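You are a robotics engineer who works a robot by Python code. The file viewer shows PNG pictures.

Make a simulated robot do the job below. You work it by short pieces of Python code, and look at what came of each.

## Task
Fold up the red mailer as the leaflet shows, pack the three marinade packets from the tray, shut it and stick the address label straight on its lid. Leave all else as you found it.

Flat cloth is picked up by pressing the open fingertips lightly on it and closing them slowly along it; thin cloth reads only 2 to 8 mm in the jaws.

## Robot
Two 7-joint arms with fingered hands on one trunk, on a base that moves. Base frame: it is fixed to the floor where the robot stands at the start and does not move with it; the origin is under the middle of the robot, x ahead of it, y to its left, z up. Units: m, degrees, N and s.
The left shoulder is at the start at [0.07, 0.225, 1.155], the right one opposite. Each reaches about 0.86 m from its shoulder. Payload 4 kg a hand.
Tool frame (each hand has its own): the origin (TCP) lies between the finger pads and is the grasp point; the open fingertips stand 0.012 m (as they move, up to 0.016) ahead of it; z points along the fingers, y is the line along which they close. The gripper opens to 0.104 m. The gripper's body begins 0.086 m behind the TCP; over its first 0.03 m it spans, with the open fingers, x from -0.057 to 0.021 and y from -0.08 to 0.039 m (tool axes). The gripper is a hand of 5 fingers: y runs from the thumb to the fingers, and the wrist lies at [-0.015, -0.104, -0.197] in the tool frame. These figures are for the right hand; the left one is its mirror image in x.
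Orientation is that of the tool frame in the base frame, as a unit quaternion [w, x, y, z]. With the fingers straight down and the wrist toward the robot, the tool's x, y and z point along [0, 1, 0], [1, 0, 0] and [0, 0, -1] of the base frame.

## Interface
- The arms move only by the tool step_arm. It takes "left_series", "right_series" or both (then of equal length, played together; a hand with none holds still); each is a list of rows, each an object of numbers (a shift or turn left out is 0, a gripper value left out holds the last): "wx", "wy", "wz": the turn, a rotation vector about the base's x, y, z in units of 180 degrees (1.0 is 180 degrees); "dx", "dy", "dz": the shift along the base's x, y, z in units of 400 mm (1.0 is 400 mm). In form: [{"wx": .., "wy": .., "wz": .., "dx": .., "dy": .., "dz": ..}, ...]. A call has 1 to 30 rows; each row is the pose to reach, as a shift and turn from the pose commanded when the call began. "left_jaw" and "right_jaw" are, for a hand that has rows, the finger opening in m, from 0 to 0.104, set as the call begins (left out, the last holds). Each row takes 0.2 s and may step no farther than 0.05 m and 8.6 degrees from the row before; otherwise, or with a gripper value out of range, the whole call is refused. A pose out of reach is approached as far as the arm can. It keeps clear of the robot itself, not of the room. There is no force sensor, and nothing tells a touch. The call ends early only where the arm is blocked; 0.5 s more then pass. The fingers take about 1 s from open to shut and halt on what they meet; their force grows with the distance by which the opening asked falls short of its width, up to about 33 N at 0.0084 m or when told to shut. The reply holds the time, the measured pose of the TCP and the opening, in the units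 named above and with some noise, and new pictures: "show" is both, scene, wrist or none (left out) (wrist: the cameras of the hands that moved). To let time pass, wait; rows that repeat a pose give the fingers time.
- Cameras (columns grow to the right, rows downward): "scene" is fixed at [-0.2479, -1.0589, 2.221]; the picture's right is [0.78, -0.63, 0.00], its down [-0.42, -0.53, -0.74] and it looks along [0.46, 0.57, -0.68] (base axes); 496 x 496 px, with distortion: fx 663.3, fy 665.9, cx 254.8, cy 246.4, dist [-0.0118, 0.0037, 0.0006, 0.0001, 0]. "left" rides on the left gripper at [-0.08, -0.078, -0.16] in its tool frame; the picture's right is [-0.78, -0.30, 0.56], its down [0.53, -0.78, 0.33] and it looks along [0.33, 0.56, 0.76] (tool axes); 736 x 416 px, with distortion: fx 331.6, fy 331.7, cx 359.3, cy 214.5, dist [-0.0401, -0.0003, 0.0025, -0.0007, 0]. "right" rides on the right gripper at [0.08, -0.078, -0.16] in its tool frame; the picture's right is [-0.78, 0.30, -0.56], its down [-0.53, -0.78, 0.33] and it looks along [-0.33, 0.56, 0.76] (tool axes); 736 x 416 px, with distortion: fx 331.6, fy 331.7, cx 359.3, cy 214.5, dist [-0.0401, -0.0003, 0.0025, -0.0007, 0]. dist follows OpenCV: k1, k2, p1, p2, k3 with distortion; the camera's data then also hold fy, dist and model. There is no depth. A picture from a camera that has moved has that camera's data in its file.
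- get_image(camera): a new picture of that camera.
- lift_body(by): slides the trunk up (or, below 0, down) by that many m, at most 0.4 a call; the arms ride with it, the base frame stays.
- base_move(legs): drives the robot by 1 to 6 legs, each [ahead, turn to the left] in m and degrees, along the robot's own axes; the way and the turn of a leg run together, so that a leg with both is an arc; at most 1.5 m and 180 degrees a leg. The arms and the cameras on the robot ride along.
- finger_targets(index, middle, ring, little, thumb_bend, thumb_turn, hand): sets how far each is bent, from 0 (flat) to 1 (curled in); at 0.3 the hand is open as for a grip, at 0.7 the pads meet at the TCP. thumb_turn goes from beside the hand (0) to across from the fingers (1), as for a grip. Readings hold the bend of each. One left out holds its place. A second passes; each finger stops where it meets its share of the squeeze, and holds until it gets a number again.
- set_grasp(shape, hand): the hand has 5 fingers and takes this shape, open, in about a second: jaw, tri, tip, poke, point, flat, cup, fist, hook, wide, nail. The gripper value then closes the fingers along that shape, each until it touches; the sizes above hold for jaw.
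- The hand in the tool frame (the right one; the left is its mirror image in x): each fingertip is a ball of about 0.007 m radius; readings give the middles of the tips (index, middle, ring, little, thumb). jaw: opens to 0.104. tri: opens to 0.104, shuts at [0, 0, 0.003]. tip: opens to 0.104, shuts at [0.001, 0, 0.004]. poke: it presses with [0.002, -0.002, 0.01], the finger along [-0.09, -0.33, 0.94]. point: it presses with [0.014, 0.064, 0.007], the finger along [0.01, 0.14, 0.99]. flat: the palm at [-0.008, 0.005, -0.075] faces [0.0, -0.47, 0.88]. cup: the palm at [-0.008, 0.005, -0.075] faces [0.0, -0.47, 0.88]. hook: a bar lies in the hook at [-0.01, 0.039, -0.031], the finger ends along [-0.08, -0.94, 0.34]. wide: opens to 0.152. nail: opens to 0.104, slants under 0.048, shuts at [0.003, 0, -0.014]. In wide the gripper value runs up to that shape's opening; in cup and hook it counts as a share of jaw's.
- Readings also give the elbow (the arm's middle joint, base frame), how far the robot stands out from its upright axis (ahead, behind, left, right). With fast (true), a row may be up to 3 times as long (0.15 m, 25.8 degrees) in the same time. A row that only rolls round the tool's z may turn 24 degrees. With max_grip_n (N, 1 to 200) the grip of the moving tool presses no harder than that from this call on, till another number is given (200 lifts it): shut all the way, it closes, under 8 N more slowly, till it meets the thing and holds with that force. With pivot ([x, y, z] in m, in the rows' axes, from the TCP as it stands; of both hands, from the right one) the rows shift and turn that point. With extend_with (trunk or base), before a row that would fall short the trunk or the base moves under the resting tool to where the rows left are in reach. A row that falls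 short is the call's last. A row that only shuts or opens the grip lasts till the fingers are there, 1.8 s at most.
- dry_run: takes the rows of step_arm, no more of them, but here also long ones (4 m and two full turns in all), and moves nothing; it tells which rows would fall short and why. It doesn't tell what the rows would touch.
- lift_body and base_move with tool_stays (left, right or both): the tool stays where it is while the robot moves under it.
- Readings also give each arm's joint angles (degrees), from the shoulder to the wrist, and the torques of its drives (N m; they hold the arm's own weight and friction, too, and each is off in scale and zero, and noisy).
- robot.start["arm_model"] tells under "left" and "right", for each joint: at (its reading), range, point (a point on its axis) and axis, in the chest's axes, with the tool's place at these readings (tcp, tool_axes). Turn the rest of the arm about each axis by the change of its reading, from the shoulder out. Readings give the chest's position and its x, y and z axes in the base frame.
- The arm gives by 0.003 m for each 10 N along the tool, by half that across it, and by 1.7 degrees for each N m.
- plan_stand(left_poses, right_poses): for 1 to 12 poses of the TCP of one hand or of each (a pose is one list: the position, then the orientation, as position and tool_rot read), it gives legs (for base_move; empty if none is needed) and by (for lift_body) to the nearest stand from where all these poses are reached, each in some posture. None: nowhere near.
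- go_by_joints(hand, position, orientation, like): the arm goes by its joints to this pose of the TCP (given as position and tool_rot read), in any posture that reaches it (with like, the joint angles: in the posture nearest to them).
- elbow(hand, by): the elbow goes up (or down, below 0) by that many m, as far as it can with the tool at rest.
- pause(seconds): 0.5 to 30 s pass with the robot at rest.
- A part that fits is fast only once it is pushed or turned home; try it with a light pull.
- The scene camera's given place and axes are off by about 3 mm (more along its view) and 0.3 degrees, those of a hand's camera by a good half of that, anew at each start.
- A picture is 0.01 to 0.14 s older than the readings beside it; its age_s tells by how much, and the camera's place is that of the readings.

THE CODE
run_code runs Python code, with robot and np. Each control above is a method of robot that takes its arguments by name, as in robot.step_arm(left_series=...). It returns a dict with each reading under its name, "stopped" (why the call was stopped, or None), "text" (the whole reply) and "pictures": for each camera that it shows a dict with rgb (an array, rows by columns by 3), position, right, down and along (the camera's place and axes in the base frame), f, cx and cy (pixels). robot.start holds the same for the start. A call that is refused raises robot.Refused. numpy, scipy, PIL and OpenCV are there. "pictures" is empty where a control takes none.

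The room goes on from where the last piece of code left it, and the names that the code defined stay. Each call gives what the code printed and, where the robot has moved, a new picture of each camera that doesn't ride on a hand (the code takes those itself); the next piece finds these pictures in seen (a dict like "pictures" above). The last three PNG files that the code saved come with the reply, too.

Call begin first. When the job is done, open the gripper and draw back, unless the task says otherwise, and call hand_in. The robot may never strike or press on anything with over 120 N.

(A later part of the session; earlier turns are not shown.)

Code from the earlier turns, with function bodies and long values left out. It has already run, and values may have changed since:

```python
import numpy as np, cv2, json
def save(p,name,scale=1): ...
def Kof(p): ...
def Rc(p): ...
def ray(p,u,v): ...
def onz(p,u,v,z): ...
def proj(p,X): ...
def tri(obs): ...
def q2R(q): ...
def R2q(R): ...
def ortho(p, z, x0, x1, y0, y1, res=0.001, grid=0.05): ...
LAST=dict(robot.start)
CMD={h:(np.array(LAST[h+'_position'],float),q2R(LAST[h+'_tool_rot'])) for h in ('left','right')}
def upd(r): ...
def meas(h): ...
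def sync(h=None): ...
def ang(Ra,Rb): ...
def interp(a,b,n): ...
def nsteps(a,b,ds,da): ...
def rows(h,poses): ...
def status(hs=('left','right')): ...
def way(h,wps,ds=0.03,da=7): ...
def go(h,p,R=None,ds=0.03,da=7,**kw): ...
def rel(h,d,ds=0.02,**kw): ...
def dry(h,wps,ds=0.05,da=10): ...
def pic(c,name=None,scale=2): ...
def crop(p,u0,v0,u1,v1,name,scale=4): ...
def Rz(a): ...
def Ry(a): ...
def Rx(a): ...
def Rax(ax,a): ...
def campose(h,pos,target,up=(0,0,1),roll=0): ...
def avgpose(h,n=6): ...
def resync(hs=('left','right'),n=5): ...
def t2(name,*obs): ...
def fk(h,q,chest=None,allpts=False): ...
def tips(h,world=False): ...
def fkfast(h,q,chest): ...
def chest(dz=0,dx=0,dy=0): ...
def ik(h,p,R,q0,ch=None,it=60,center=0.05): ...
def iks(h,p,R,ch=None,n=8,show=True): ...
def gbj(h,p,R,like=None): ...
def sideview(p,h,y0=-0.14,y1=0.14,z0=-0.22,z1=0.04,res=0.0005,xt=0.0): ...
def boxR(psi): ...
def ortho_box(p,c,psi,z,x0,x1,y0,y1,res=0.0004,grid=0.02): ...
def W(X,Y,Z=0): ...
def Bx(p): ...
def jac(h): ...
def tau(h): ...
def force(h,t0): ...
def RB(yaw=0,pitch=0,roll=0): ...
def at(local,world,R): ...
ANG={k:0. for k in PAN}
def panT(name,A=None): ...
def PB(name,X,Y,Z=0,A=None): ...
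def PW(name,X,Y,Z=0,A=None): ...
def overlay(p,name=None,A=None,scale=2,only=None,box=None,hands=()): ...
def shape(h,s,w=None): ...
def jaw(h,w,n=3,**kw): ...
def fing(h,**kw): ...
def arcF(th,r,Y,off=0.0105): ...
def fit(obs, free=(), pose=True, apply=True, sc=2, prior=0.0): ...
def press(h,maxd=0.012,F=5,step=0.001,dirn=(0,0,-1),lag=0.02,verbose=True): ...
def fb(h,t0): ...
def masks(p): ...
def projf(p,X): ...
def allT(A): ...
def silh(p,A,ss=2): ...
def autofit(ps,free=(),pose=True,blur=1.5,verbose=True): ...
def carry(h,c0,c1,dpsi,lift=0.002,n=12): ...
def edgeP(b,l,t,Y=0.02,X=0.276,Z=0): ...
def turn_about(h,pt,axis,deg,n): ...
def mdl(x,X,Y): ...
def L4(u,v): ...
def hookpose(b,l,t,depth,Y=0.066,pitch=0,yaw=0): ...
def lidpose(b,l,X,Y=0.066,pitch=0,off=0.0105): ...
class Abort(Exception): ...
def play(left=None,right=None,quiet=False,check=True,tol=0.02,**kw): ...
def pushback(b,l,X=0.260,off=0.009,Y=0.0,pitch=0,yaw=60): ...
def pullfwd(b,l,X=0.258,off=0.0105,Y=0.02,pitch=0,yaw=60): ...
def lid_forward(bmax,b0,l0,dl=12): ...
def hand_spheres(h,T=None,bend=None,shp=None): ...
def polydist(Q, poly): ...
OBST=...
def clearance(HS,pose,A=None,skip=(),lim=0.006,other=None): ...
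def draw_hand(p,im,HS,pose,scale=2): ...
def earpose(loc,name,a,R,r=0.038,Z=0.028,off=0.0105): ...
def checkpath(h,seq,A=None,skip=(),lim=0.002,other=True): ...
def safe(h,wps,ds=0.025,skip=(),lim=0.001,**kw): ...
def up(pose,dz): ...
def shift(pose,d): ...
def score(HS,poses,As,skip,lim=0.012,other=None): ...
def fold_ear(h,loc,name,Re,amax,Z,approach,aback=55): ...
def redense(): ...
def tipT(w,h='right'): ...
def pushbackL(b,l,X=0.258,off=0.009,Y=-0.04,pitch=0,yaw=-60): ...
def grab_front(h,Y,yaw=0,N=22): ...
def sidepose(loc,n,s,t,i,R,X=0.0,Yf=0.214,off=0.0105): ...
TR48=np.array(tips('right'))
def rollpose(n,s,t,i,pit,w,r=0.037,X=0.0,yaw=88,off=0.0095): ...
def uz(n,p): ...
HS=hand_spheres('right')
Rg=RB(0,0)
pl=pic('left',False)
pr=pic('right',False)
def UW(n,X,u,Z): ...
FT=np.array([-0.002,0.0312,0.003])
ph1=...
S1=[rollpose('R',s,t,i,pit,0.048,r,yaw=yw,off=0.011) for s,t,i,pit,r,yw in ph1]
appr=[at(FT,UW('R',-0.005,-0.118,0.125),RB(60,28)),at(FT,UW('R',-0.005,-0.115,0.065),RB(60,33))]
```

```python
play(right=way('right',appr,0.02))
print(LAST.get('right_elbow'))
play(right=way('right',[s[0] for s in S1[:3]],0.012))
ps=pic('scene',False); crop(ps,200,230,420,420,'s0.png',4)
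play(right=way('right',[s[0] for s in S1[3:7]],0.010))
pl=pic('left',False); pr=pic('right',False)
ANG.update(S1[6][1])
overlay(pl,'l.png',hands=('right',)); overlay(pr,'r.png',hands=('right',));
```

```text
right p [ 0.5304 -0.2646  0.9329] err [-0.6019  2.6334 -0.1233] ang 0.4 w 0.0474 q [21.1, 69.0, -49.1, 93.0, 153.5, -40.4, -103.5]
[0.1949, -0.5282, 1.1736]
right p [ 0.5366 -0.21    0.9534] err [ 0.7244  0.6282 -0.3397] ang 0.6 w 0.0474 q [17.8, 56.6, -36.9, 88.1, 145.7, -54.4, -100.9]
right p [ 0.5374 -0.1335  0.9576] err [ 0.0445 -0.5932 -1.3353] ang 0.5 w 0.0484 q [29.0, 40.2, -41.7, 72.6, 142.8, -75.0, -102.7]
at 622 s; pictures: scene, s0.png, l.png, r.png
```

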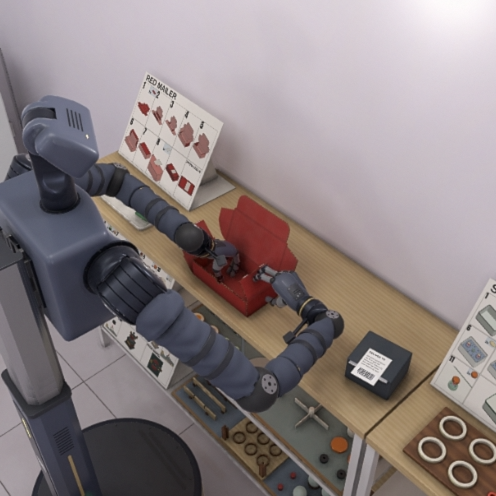

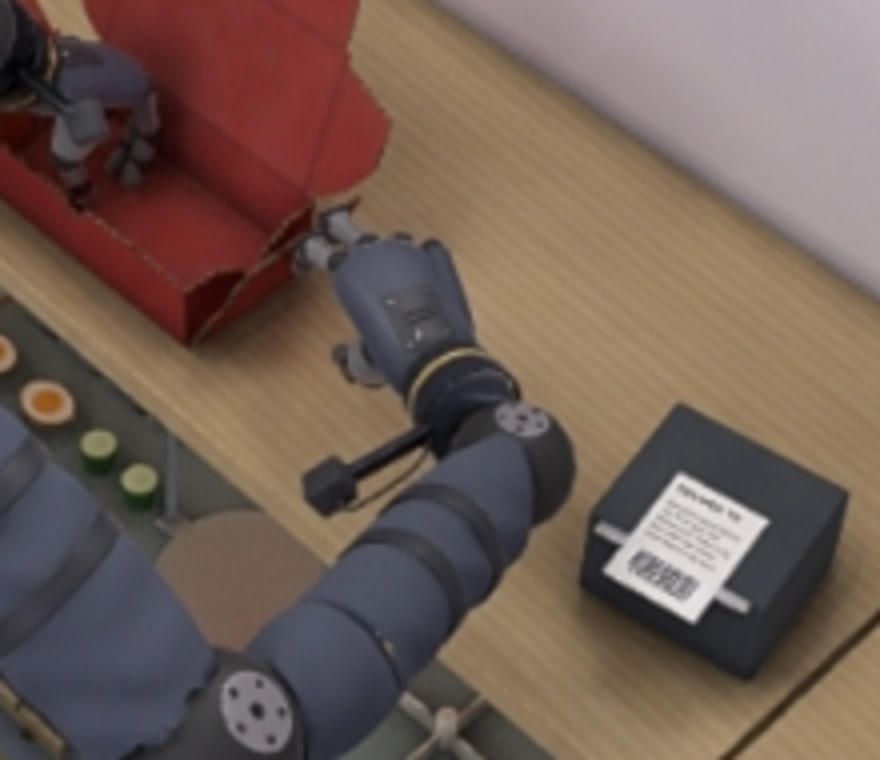

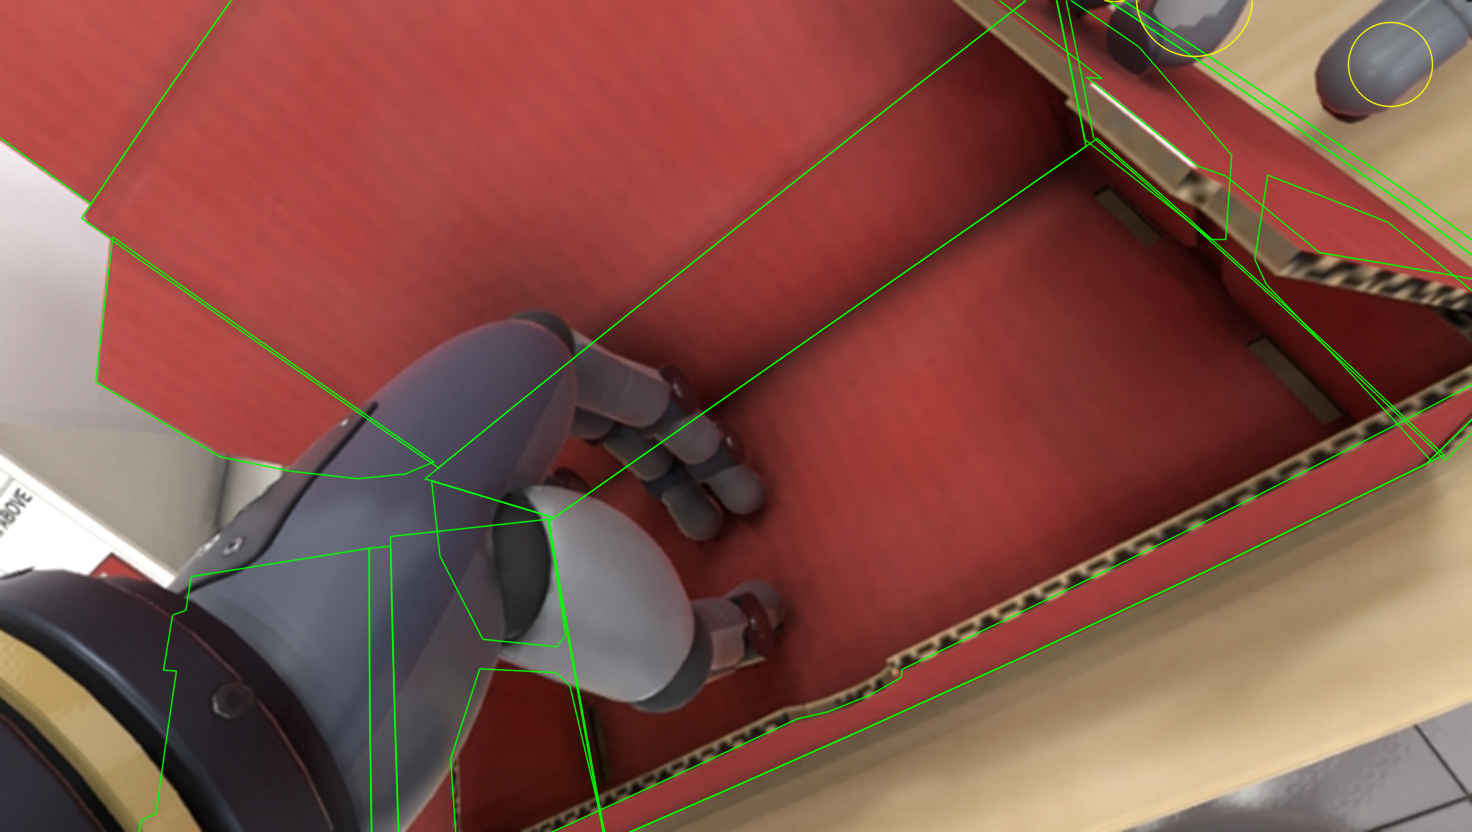

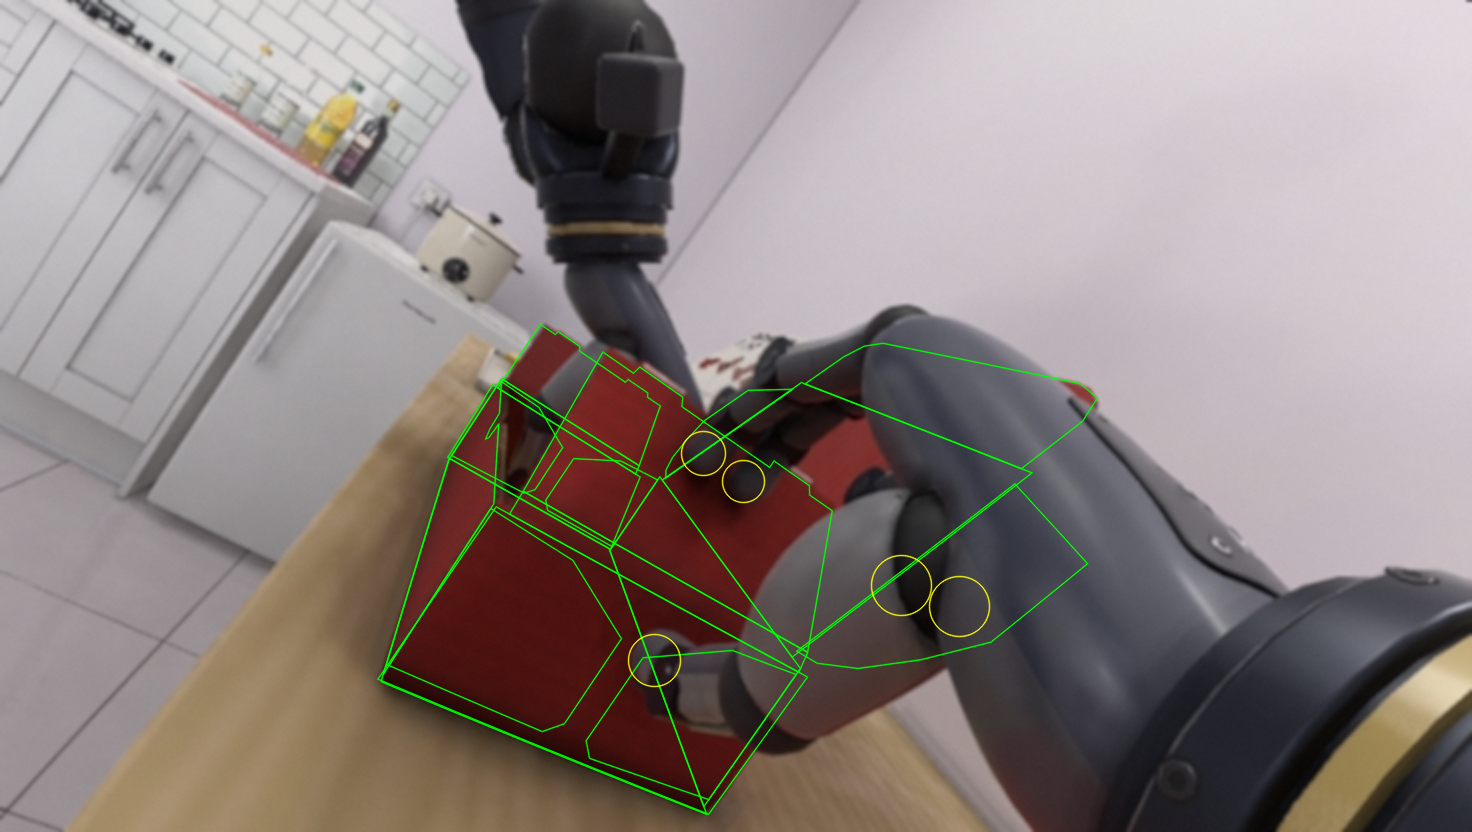

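```python
def thpose(n,pit,u,Z,w,X=0.0,yaw=89):
    sy=1 if n=='L' else -1
    return at(np.array([0.0,-w/2-0.008,0.003]),UW(n,X,u,Z),RB(-sy*yaw,pit))
S2=[thpose('R',51,-0.0135,0.044,0.048,-0.002),thpose('R',40,-0.013,0.043,0.048,-0.002),thpose('R',27,-0.0125,0.043,0.048,-0.002)]
S3=[thpose('R',16,-0.012,0.040,0.048,-0.002),thpose('R',8,-0.012,0.037,0.048,-0.002)]
print(checkpath('right',S2+S3,[dict(TR=t,IR=t) for t in (27,36,45,54,60)],skip=(('index_d','IR'),('middle_d','IR')),lim=0.012))
play(right=way('right',S2,0.008,5))
pl=pic('left',False); overlay(pl,'l0.png',A=dict(TR=45,IR=45),hands=('right',),only=('SR','IR','TR','F'));
```

```text
{('thumb_d', 'eBR'): (2.9, 3), ('thumb_d', 'eFR'): (1.6, 3), ('thumb_d', 'SR'): (0.7, 3), ('thumb_d', 'TR'): (8.4, 4), ('thumb_m', 'SR'): (7.6, 4), ('thumb_m', 'TR'): (8.7, 4)}
right p [ 0.5386 -0.1105  0.9439] err [0.5587 2.982  1.1993] ang 0.5 w 0.0484 q [39.9, 45.2, -54.4, 87.4, 120.7, -60.8, -81.7]
at 624 s; pictures: scene, l0.png
```

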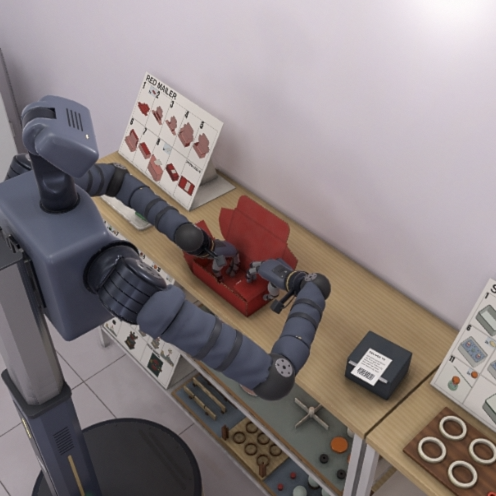

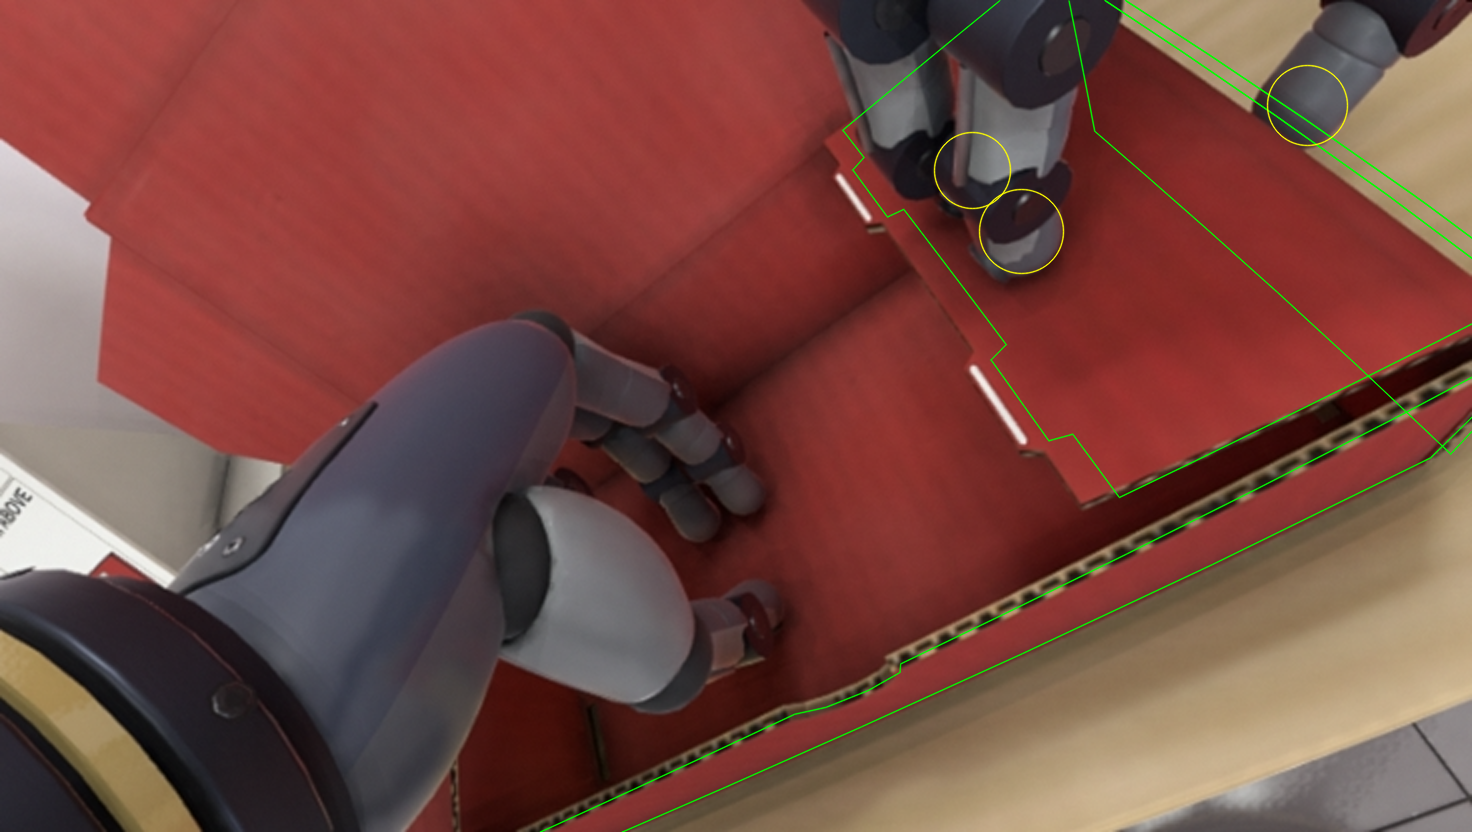

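```python
play(right=way('right',S3,0.006,4))
pl=pic('left',False); overlay(pl,'l0.png',A=dict(TR=60,IR=60),hands=('right',),only=('SR','IR','TR','F'));
print([uz('R',t) for t in tips('right',True)[[0,1,4]]])
S4=[thpose('R',4,-0.012,0.034,0.038,-0.002)]
# shift first (thumb leaves the wall a little), then narrow the grip
play(right=way('right',S4,0.004,4),quiet=True)
jaw('right',0.038,n=2,max_grip_n=12)
pl=pic('left',False); overlay(pl,'l1.png',A=dict(TR=68,IR=68),hands=('right',),only=('SR','IR','TR','F'));
print([uz('R',t) for t in tips('right',True)[[0,1,4]]]); status()
```

```text
right p [ 0.5383 -0.1062  0.9287] err [0.5503 2.6705 1.7757] ang 0.5 w 0.0483 q [50.7, 44.3, -66.6, 93.7, 100.7, -58.7, -60.9]
[array([-0.0095,  0.0535,  0.0472]), array([0.0083, 0.0539, 0.0474]), array([-0.0017, -0.0093,  0.0391])]
[array([-0.0084,  0.0406,  0.0368]), array([0.0098, 0.041 , 0.0373]), array([-0.0009, -0.007 ,  0.0351])]
left p [0.5272 0.0193 0.8951] err [ 1.4913 -1.6695  9.6   ] ang 0.2 w 0.0225 q [54.6, 22.5, -88.9, 108.8, 17.8, -89.3, 91.8]
right p [ 0.5397 -0.1122  0.9218] err [1.672  1.2081 0.4239] ang 0.6 w 0.0337 q [52.1, 43.9, -68.3, 94.1, 97.0, -59.7, -57.8]
at 628 s; pictures: scene, l0.png, l1.png
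```

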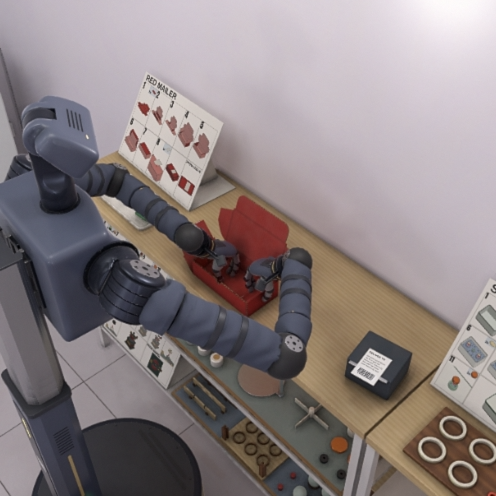

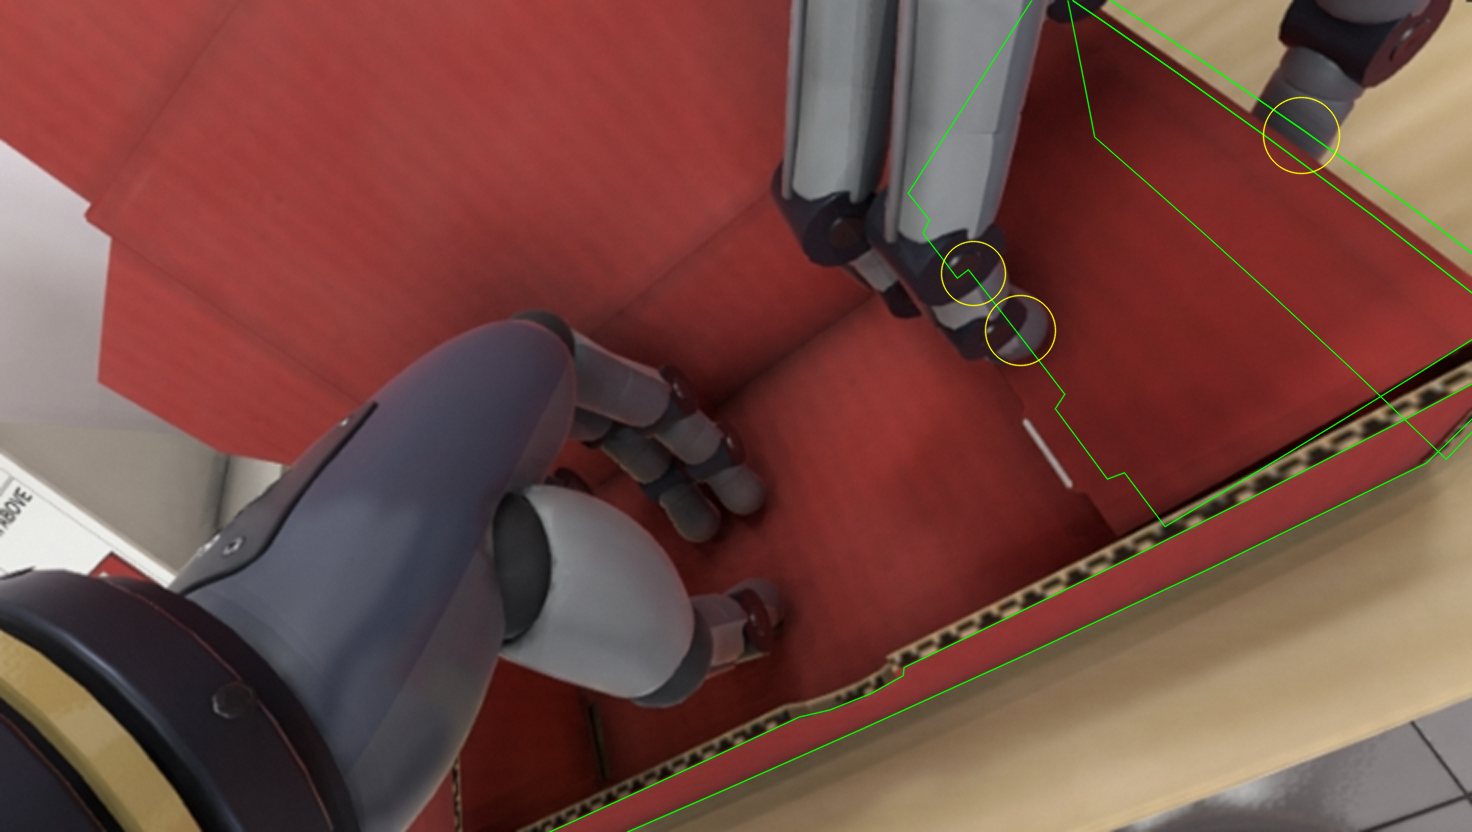

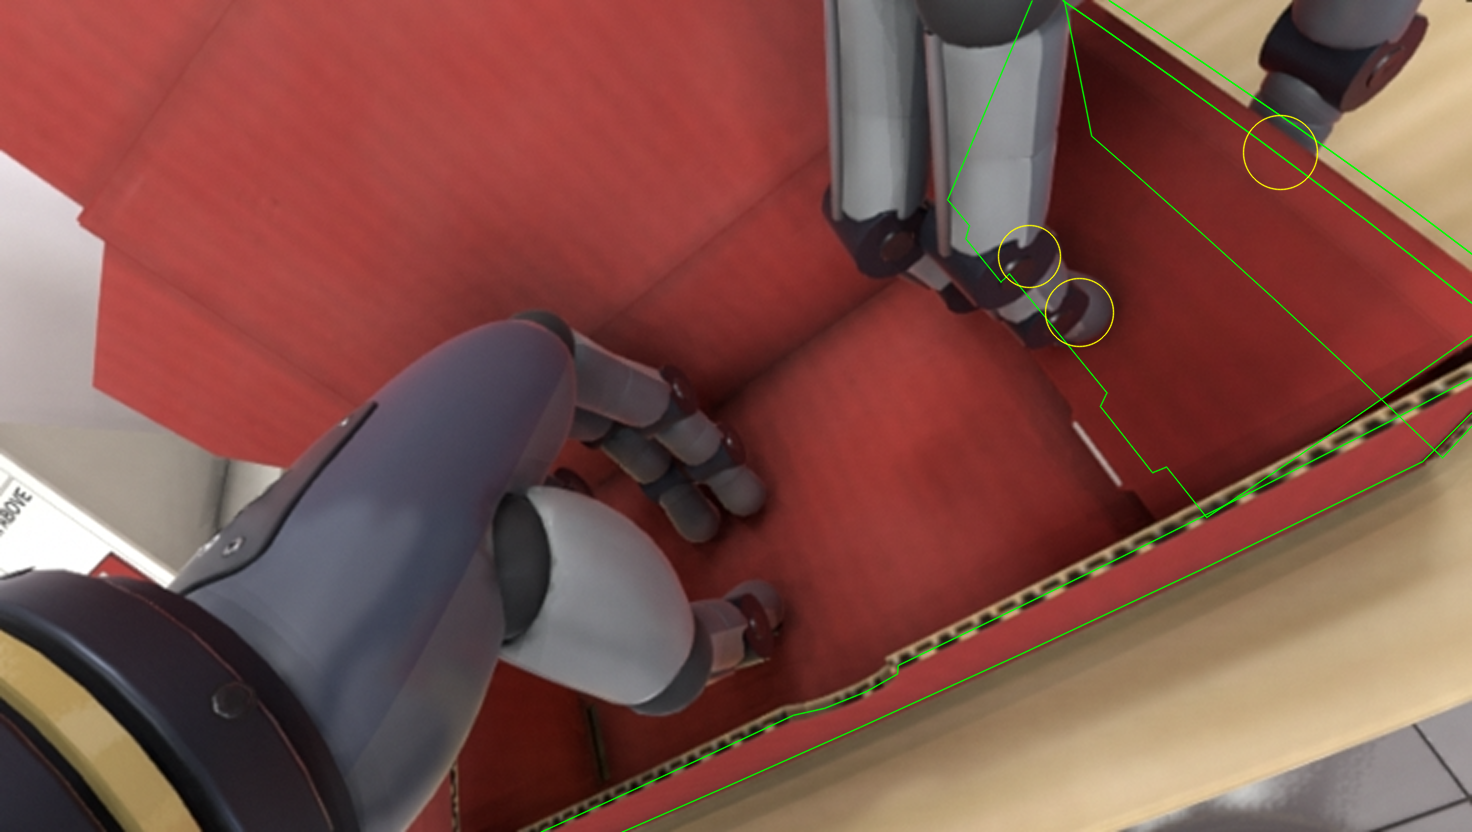

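```python
play(right=way('right',[thpose('R',2,-0.012,0.028,0.026,-0.002)],0.004,4),quiet=True)
jaw('right',0.027,n=2)
print([uz('R',t) for t in tips('right',True)[[0,1,4]]]); status(['right'])
play(right=way('right',[thpose('R',0,-0.0115,0.023,0.014,-0.002)],0.004,4),quiet=True)
jaw('right',0.018,n=2)
pl=pic('left',False); overlay(pl,'l1.png',A=dict(TR=85,IR=85),hands=('right',),only=('SR','IR','TR','F'));
print([uz('R',t) for t in tips('right',True)[[0,1,4]]]); status()
pr=pic('right',False); overlay(pr,'r.png',A=dict(TR=85,IR=85),hands=('right',),only=('SR','IR','TR','F'));
```

```text
[array([-0.0089,  0.0317,  0.0289]), array([0.0089, 0.0317, 0.029 ]), array([-0.0019, -0.0062,  0.0295])]
right p [ 0.539  -0.1179  0.9146] err [0.6143 1.3396 0.3689] ang 0.6 w 0.0281 q [52.4, 43.8, -69.2, 93.8, 95.2, -60.2, -57.0]
[array([-0.0092,  0.025 ,  0.0245]), array([0.0085, 0.0254, 0.0229]), array([-0.0026, -0.0066,  0.026 ])]
left p [0.5275 0.0194 0.8956] err [ 1.7913 -1.5695 10.1   ] ang 0.6 w 0.0197 q [54.5, 22.5, -89.0, 108.8, 17.5, -89.4, 91.9]
right p [ 0.5392 -0.1225  0.9098] err [0.4936 2.1126 1.3   ] ang 0.5 w 0.0238 q [52.8, 43.8, -70.1, 94.1, 93.1, -60.6, -55.6]
at 633 s; pictures: scene, l1.png, r.png
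```

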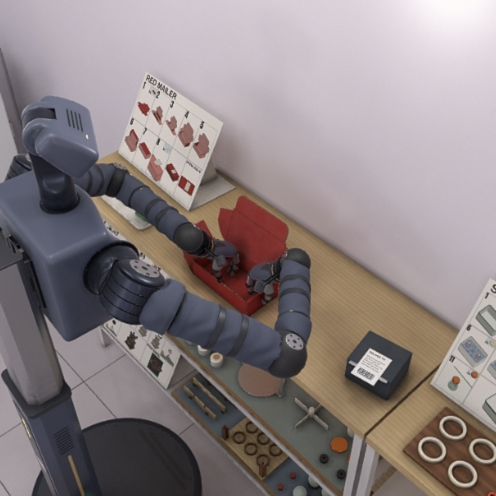

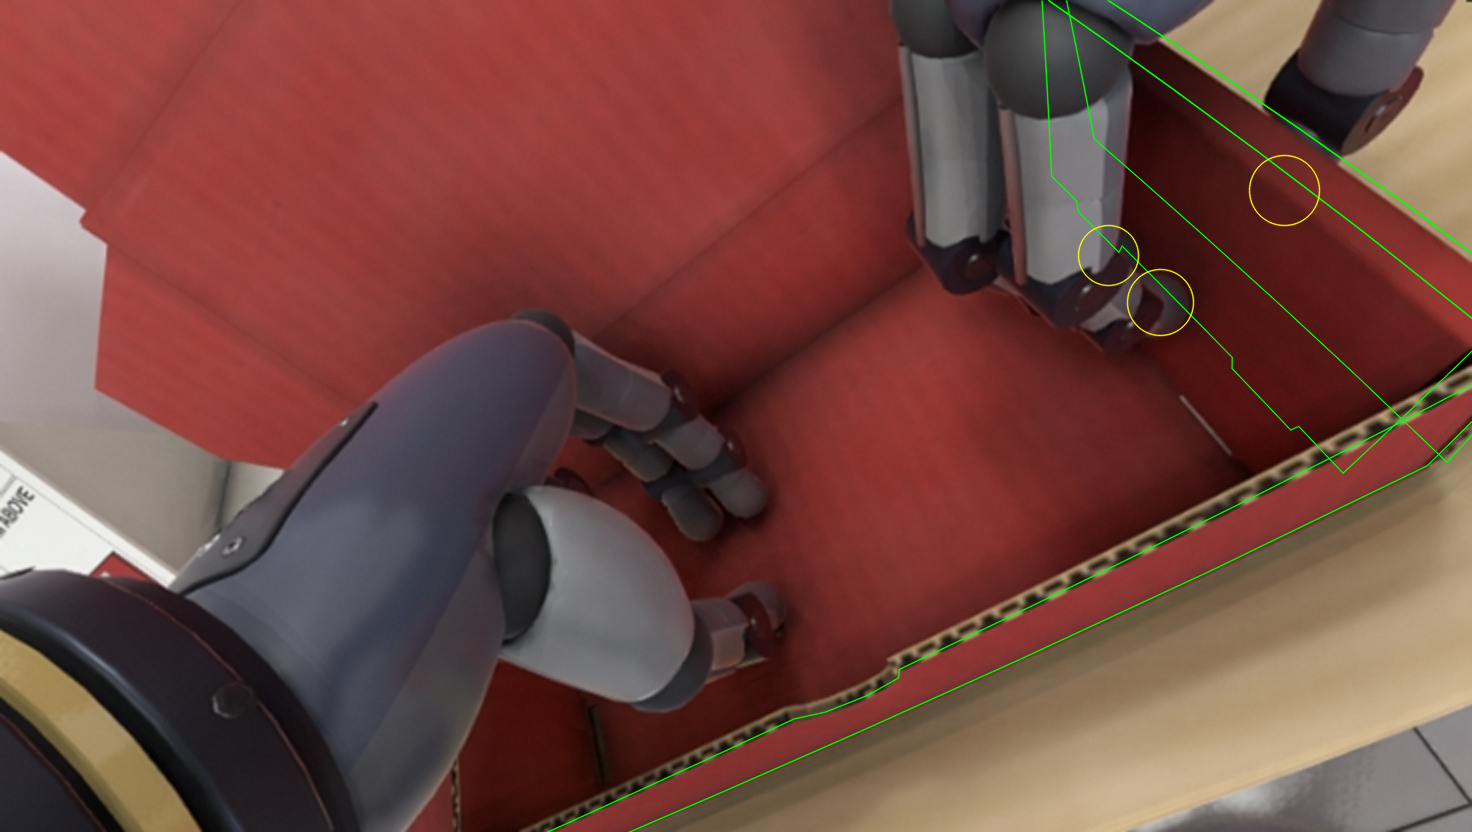

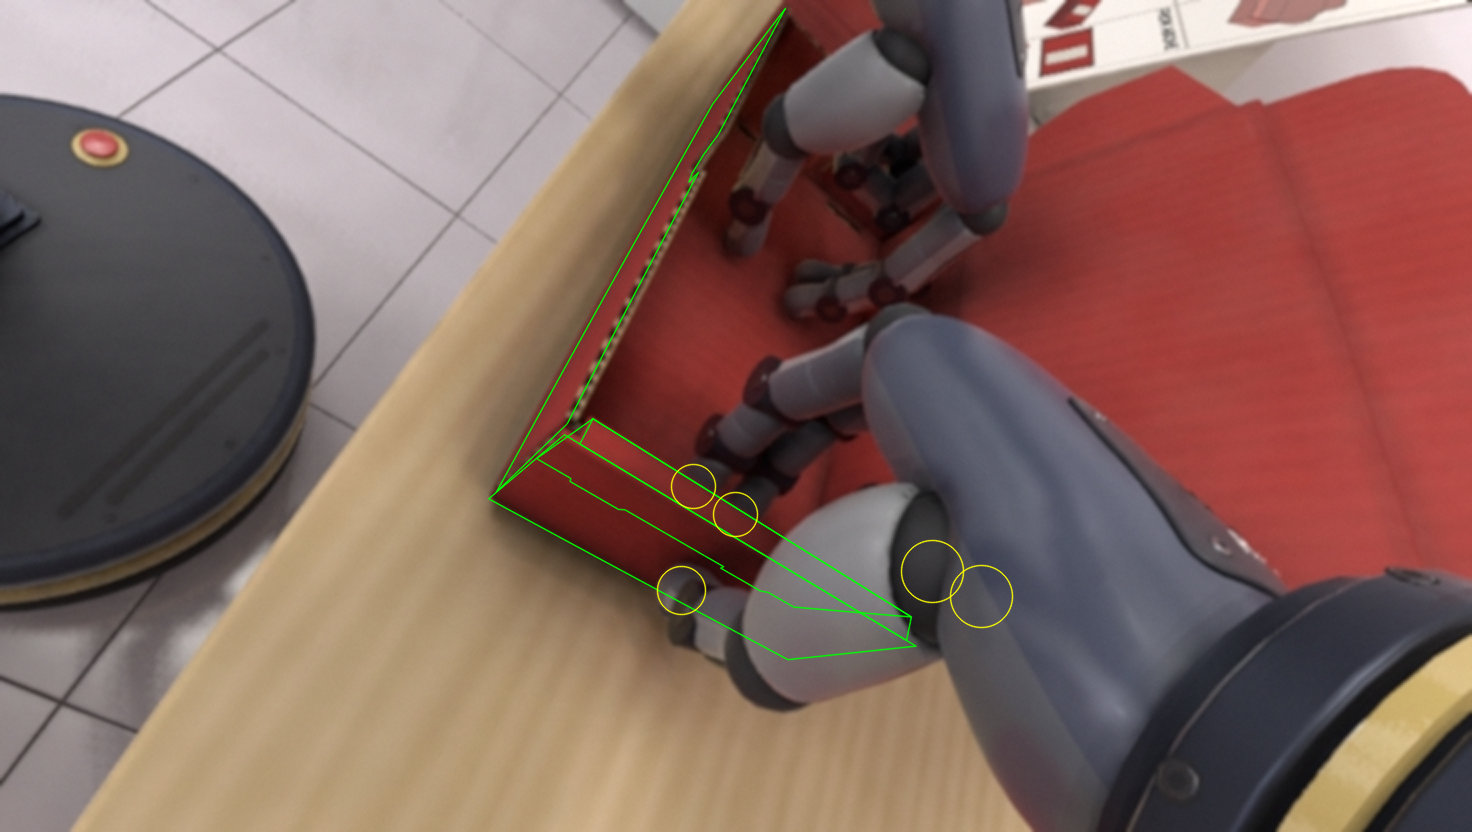

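```python
jaw('right',0.0,n=4,max_grip_n=18)
pl=pic('left',False); overlay(pl,'l1.png',A=dict(TR=90,IR=90),hands=('right',),only=('SR','IR','TR','F'));
crop(pl,500,60,736,280,'l2.png',5)
print([uz('R',t) for t in tips('right',True)[[0,1,4]]]); status()
```

```text
[array([-0.0089,  0.0247,  0.0249]), array([0.0086, 0.0247, 0.0232]), array([-0.0021, -0.0064,  0.0267])]
left p [0.5271 0.0193 0.8955] err [ 1.3913 -1.6695 10.    ] ang 0.4 w 0.0199 q [54.6, 22.5, -88.9, 108.8, 17.9, -89.3, 91.8]
right p [ 0.539  -0.1226  0.91  ] err [0.2936 2.0126 1.5   ] ang 0.5 w 0.0219 q [52.8, 43.8, -70.1, 94.1, 93.2, -60.6, -55.7]
at 634 s; pictures: scene, l1.png, l2.png
```

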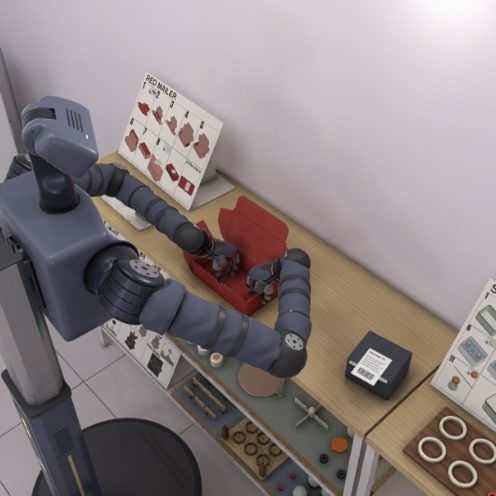

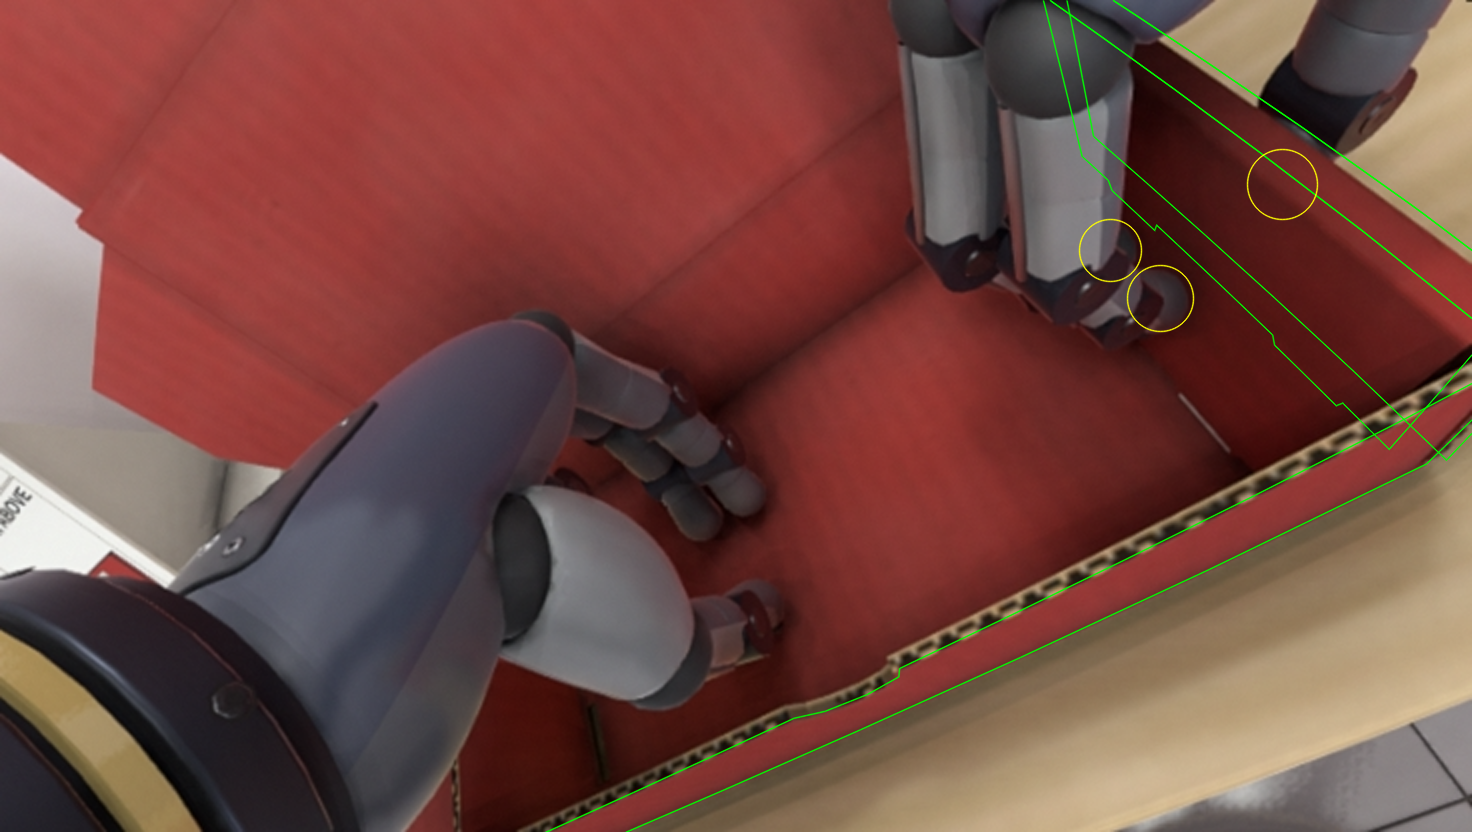

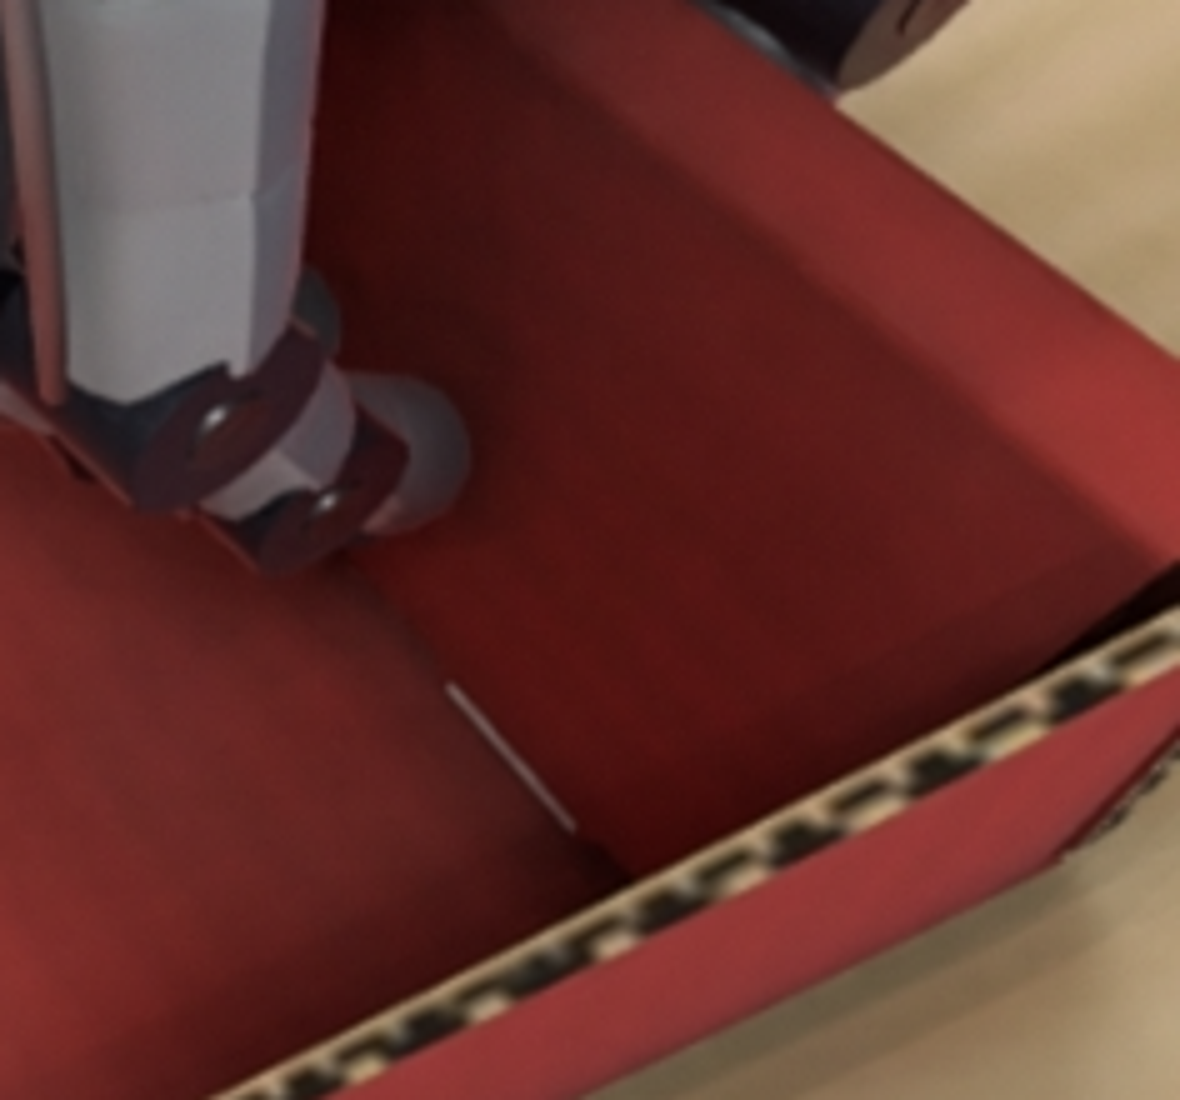

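```python
play(right=way('right',[thpose('R',5,-0.012,0.023,0.014,-0.002)],0.002,1.5),right_jaw=0.0,max_grip_n=26)
pl=pic('left',False); crop(pl,500,60,736,280,'l2.png',5)
print([uz('R',t) for t in tips('right',True)[[0,1,4]]]); status(); print(LAST['right_bend'])
```

```text
right p [ 0.5385 -0.1265  0.9104] err [-0.2652 -1.071   0.6041] ang 0.3 w 0.0128 q [50.3, 44.7, -67.6, 92.3, 98.5, -59.8, -61.7]
[array([-0.0108,  0.0135,  0.026 ]), array([0.0072, 0.0151, 0.0258]), array([-0.0034, -0.0041,  0.0271])]
left p [0.5274 0.0183 0.8943] err [ 1.6913 -2.6695  8.8   ] ang 0.3 w 0.0219 q [54.6, 22.5, -88.9, 108.8, 17.8, -89.4, 91.7]
right p [ 0.5385 -0.1265  0.9104] err [-0.2652 -1.071   0.6041] ang 0.3 w 0.0128 q [50.3, 44.7, -67.6, 92.3, 98.5, -59.8, -61.7]
[0.67, 0.67, 1.0, 1.0, 0.67, 1.0]
at 635 s; pictures: scene, l2.png
```

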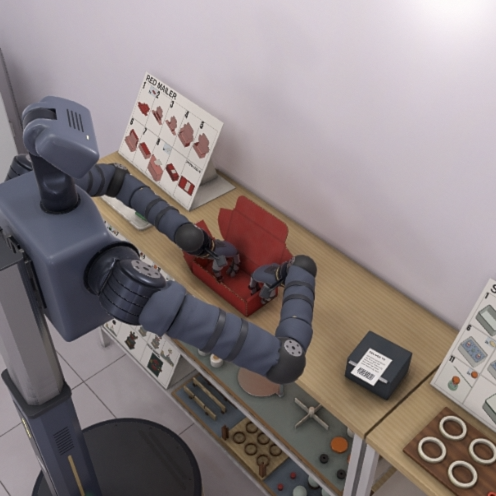

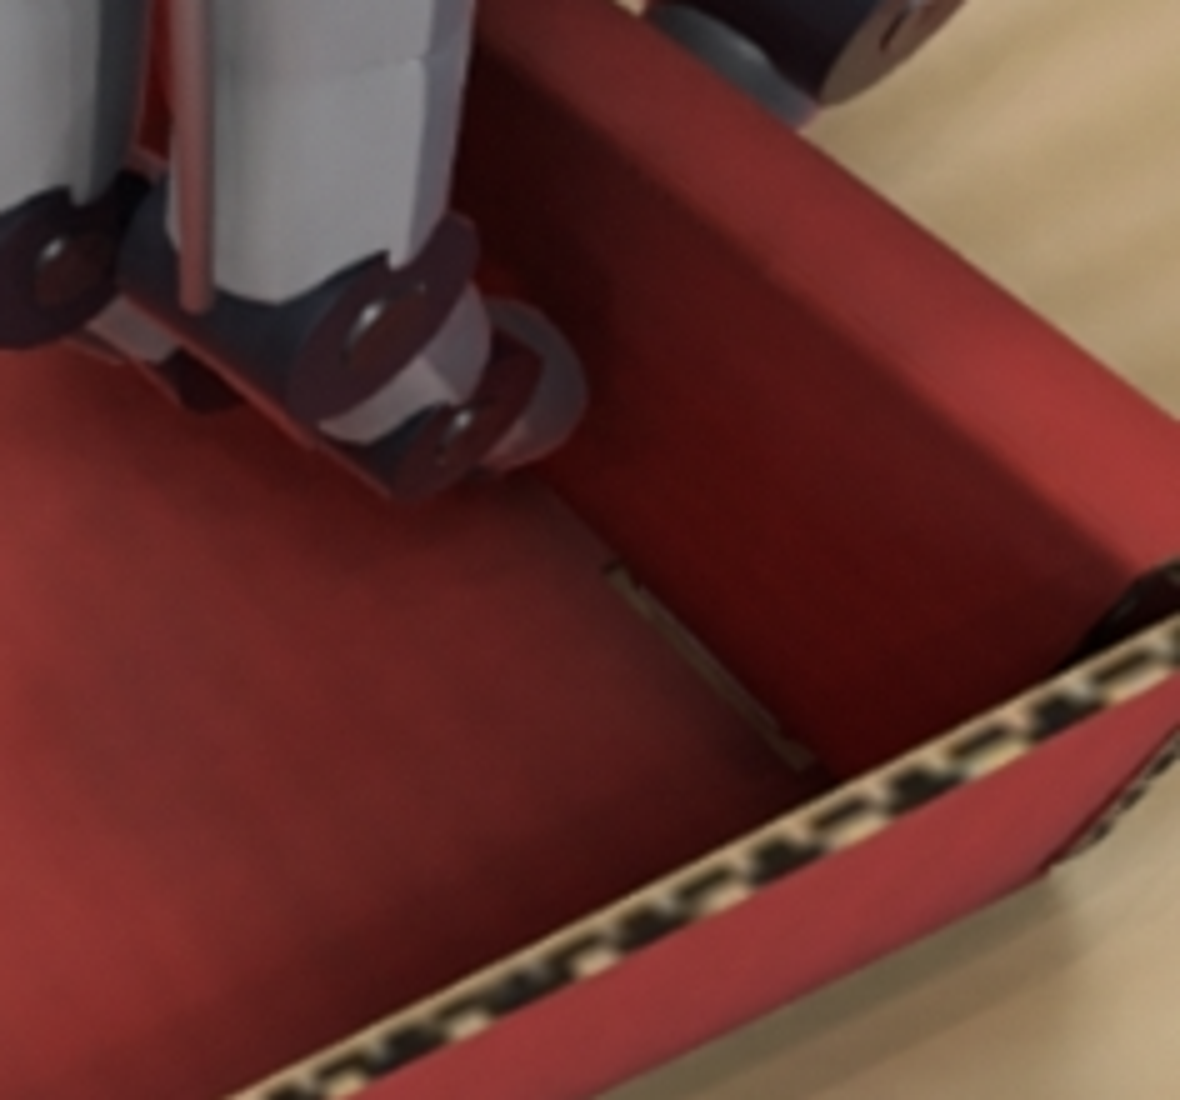

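```python
p0,R0=CMD['right']
play(right=way('right',[(p0+[0,0,-0.002],RB(89,-2))],0.002,2))
pl=pic('left',False); crop(pl,500,60,736,280,'l2.png',4)
jaw('right',0.03,n=3)
pl=pic('left',False); crop(pl,500,60,736,280,'l3.png',4)
print([uz('R',t) for t in tips('right',True)[[0,1,4]]]); status()
```

```text
right p [ 0.5391 -0.1254  0.9085] err [0.3348 0.029  0.7041] ang 0.4 w 0.0127 q [53.4, 43.3, -70.5, 93.9, 91.5, -61.8, -54.3]
[array([-0.009 ,  0.0267,  0.023 ]), array([0.0094, 0.027 , 0.0228]), array([-0.0001, -0.0186,  0.0255])]
left p [0.5252 0.0188 0.895 ] err [-0.5087 -2.1695  9.5   ] ang 0.3 w 0.0202 q [54.6, 22.6, -88.9, 108.8, 18.0, -89.4, 91.6]
right p [ 0.5404 -0.1234  0.9102] err [1.6348 2.029  2.4041] ang 0.5 w 0.03 q [53.5, 43.2, -70.6, 94.1, 91.2, -61.6, -54.0]
at 638 s; pictures: scene, l2.png, l3.png
```

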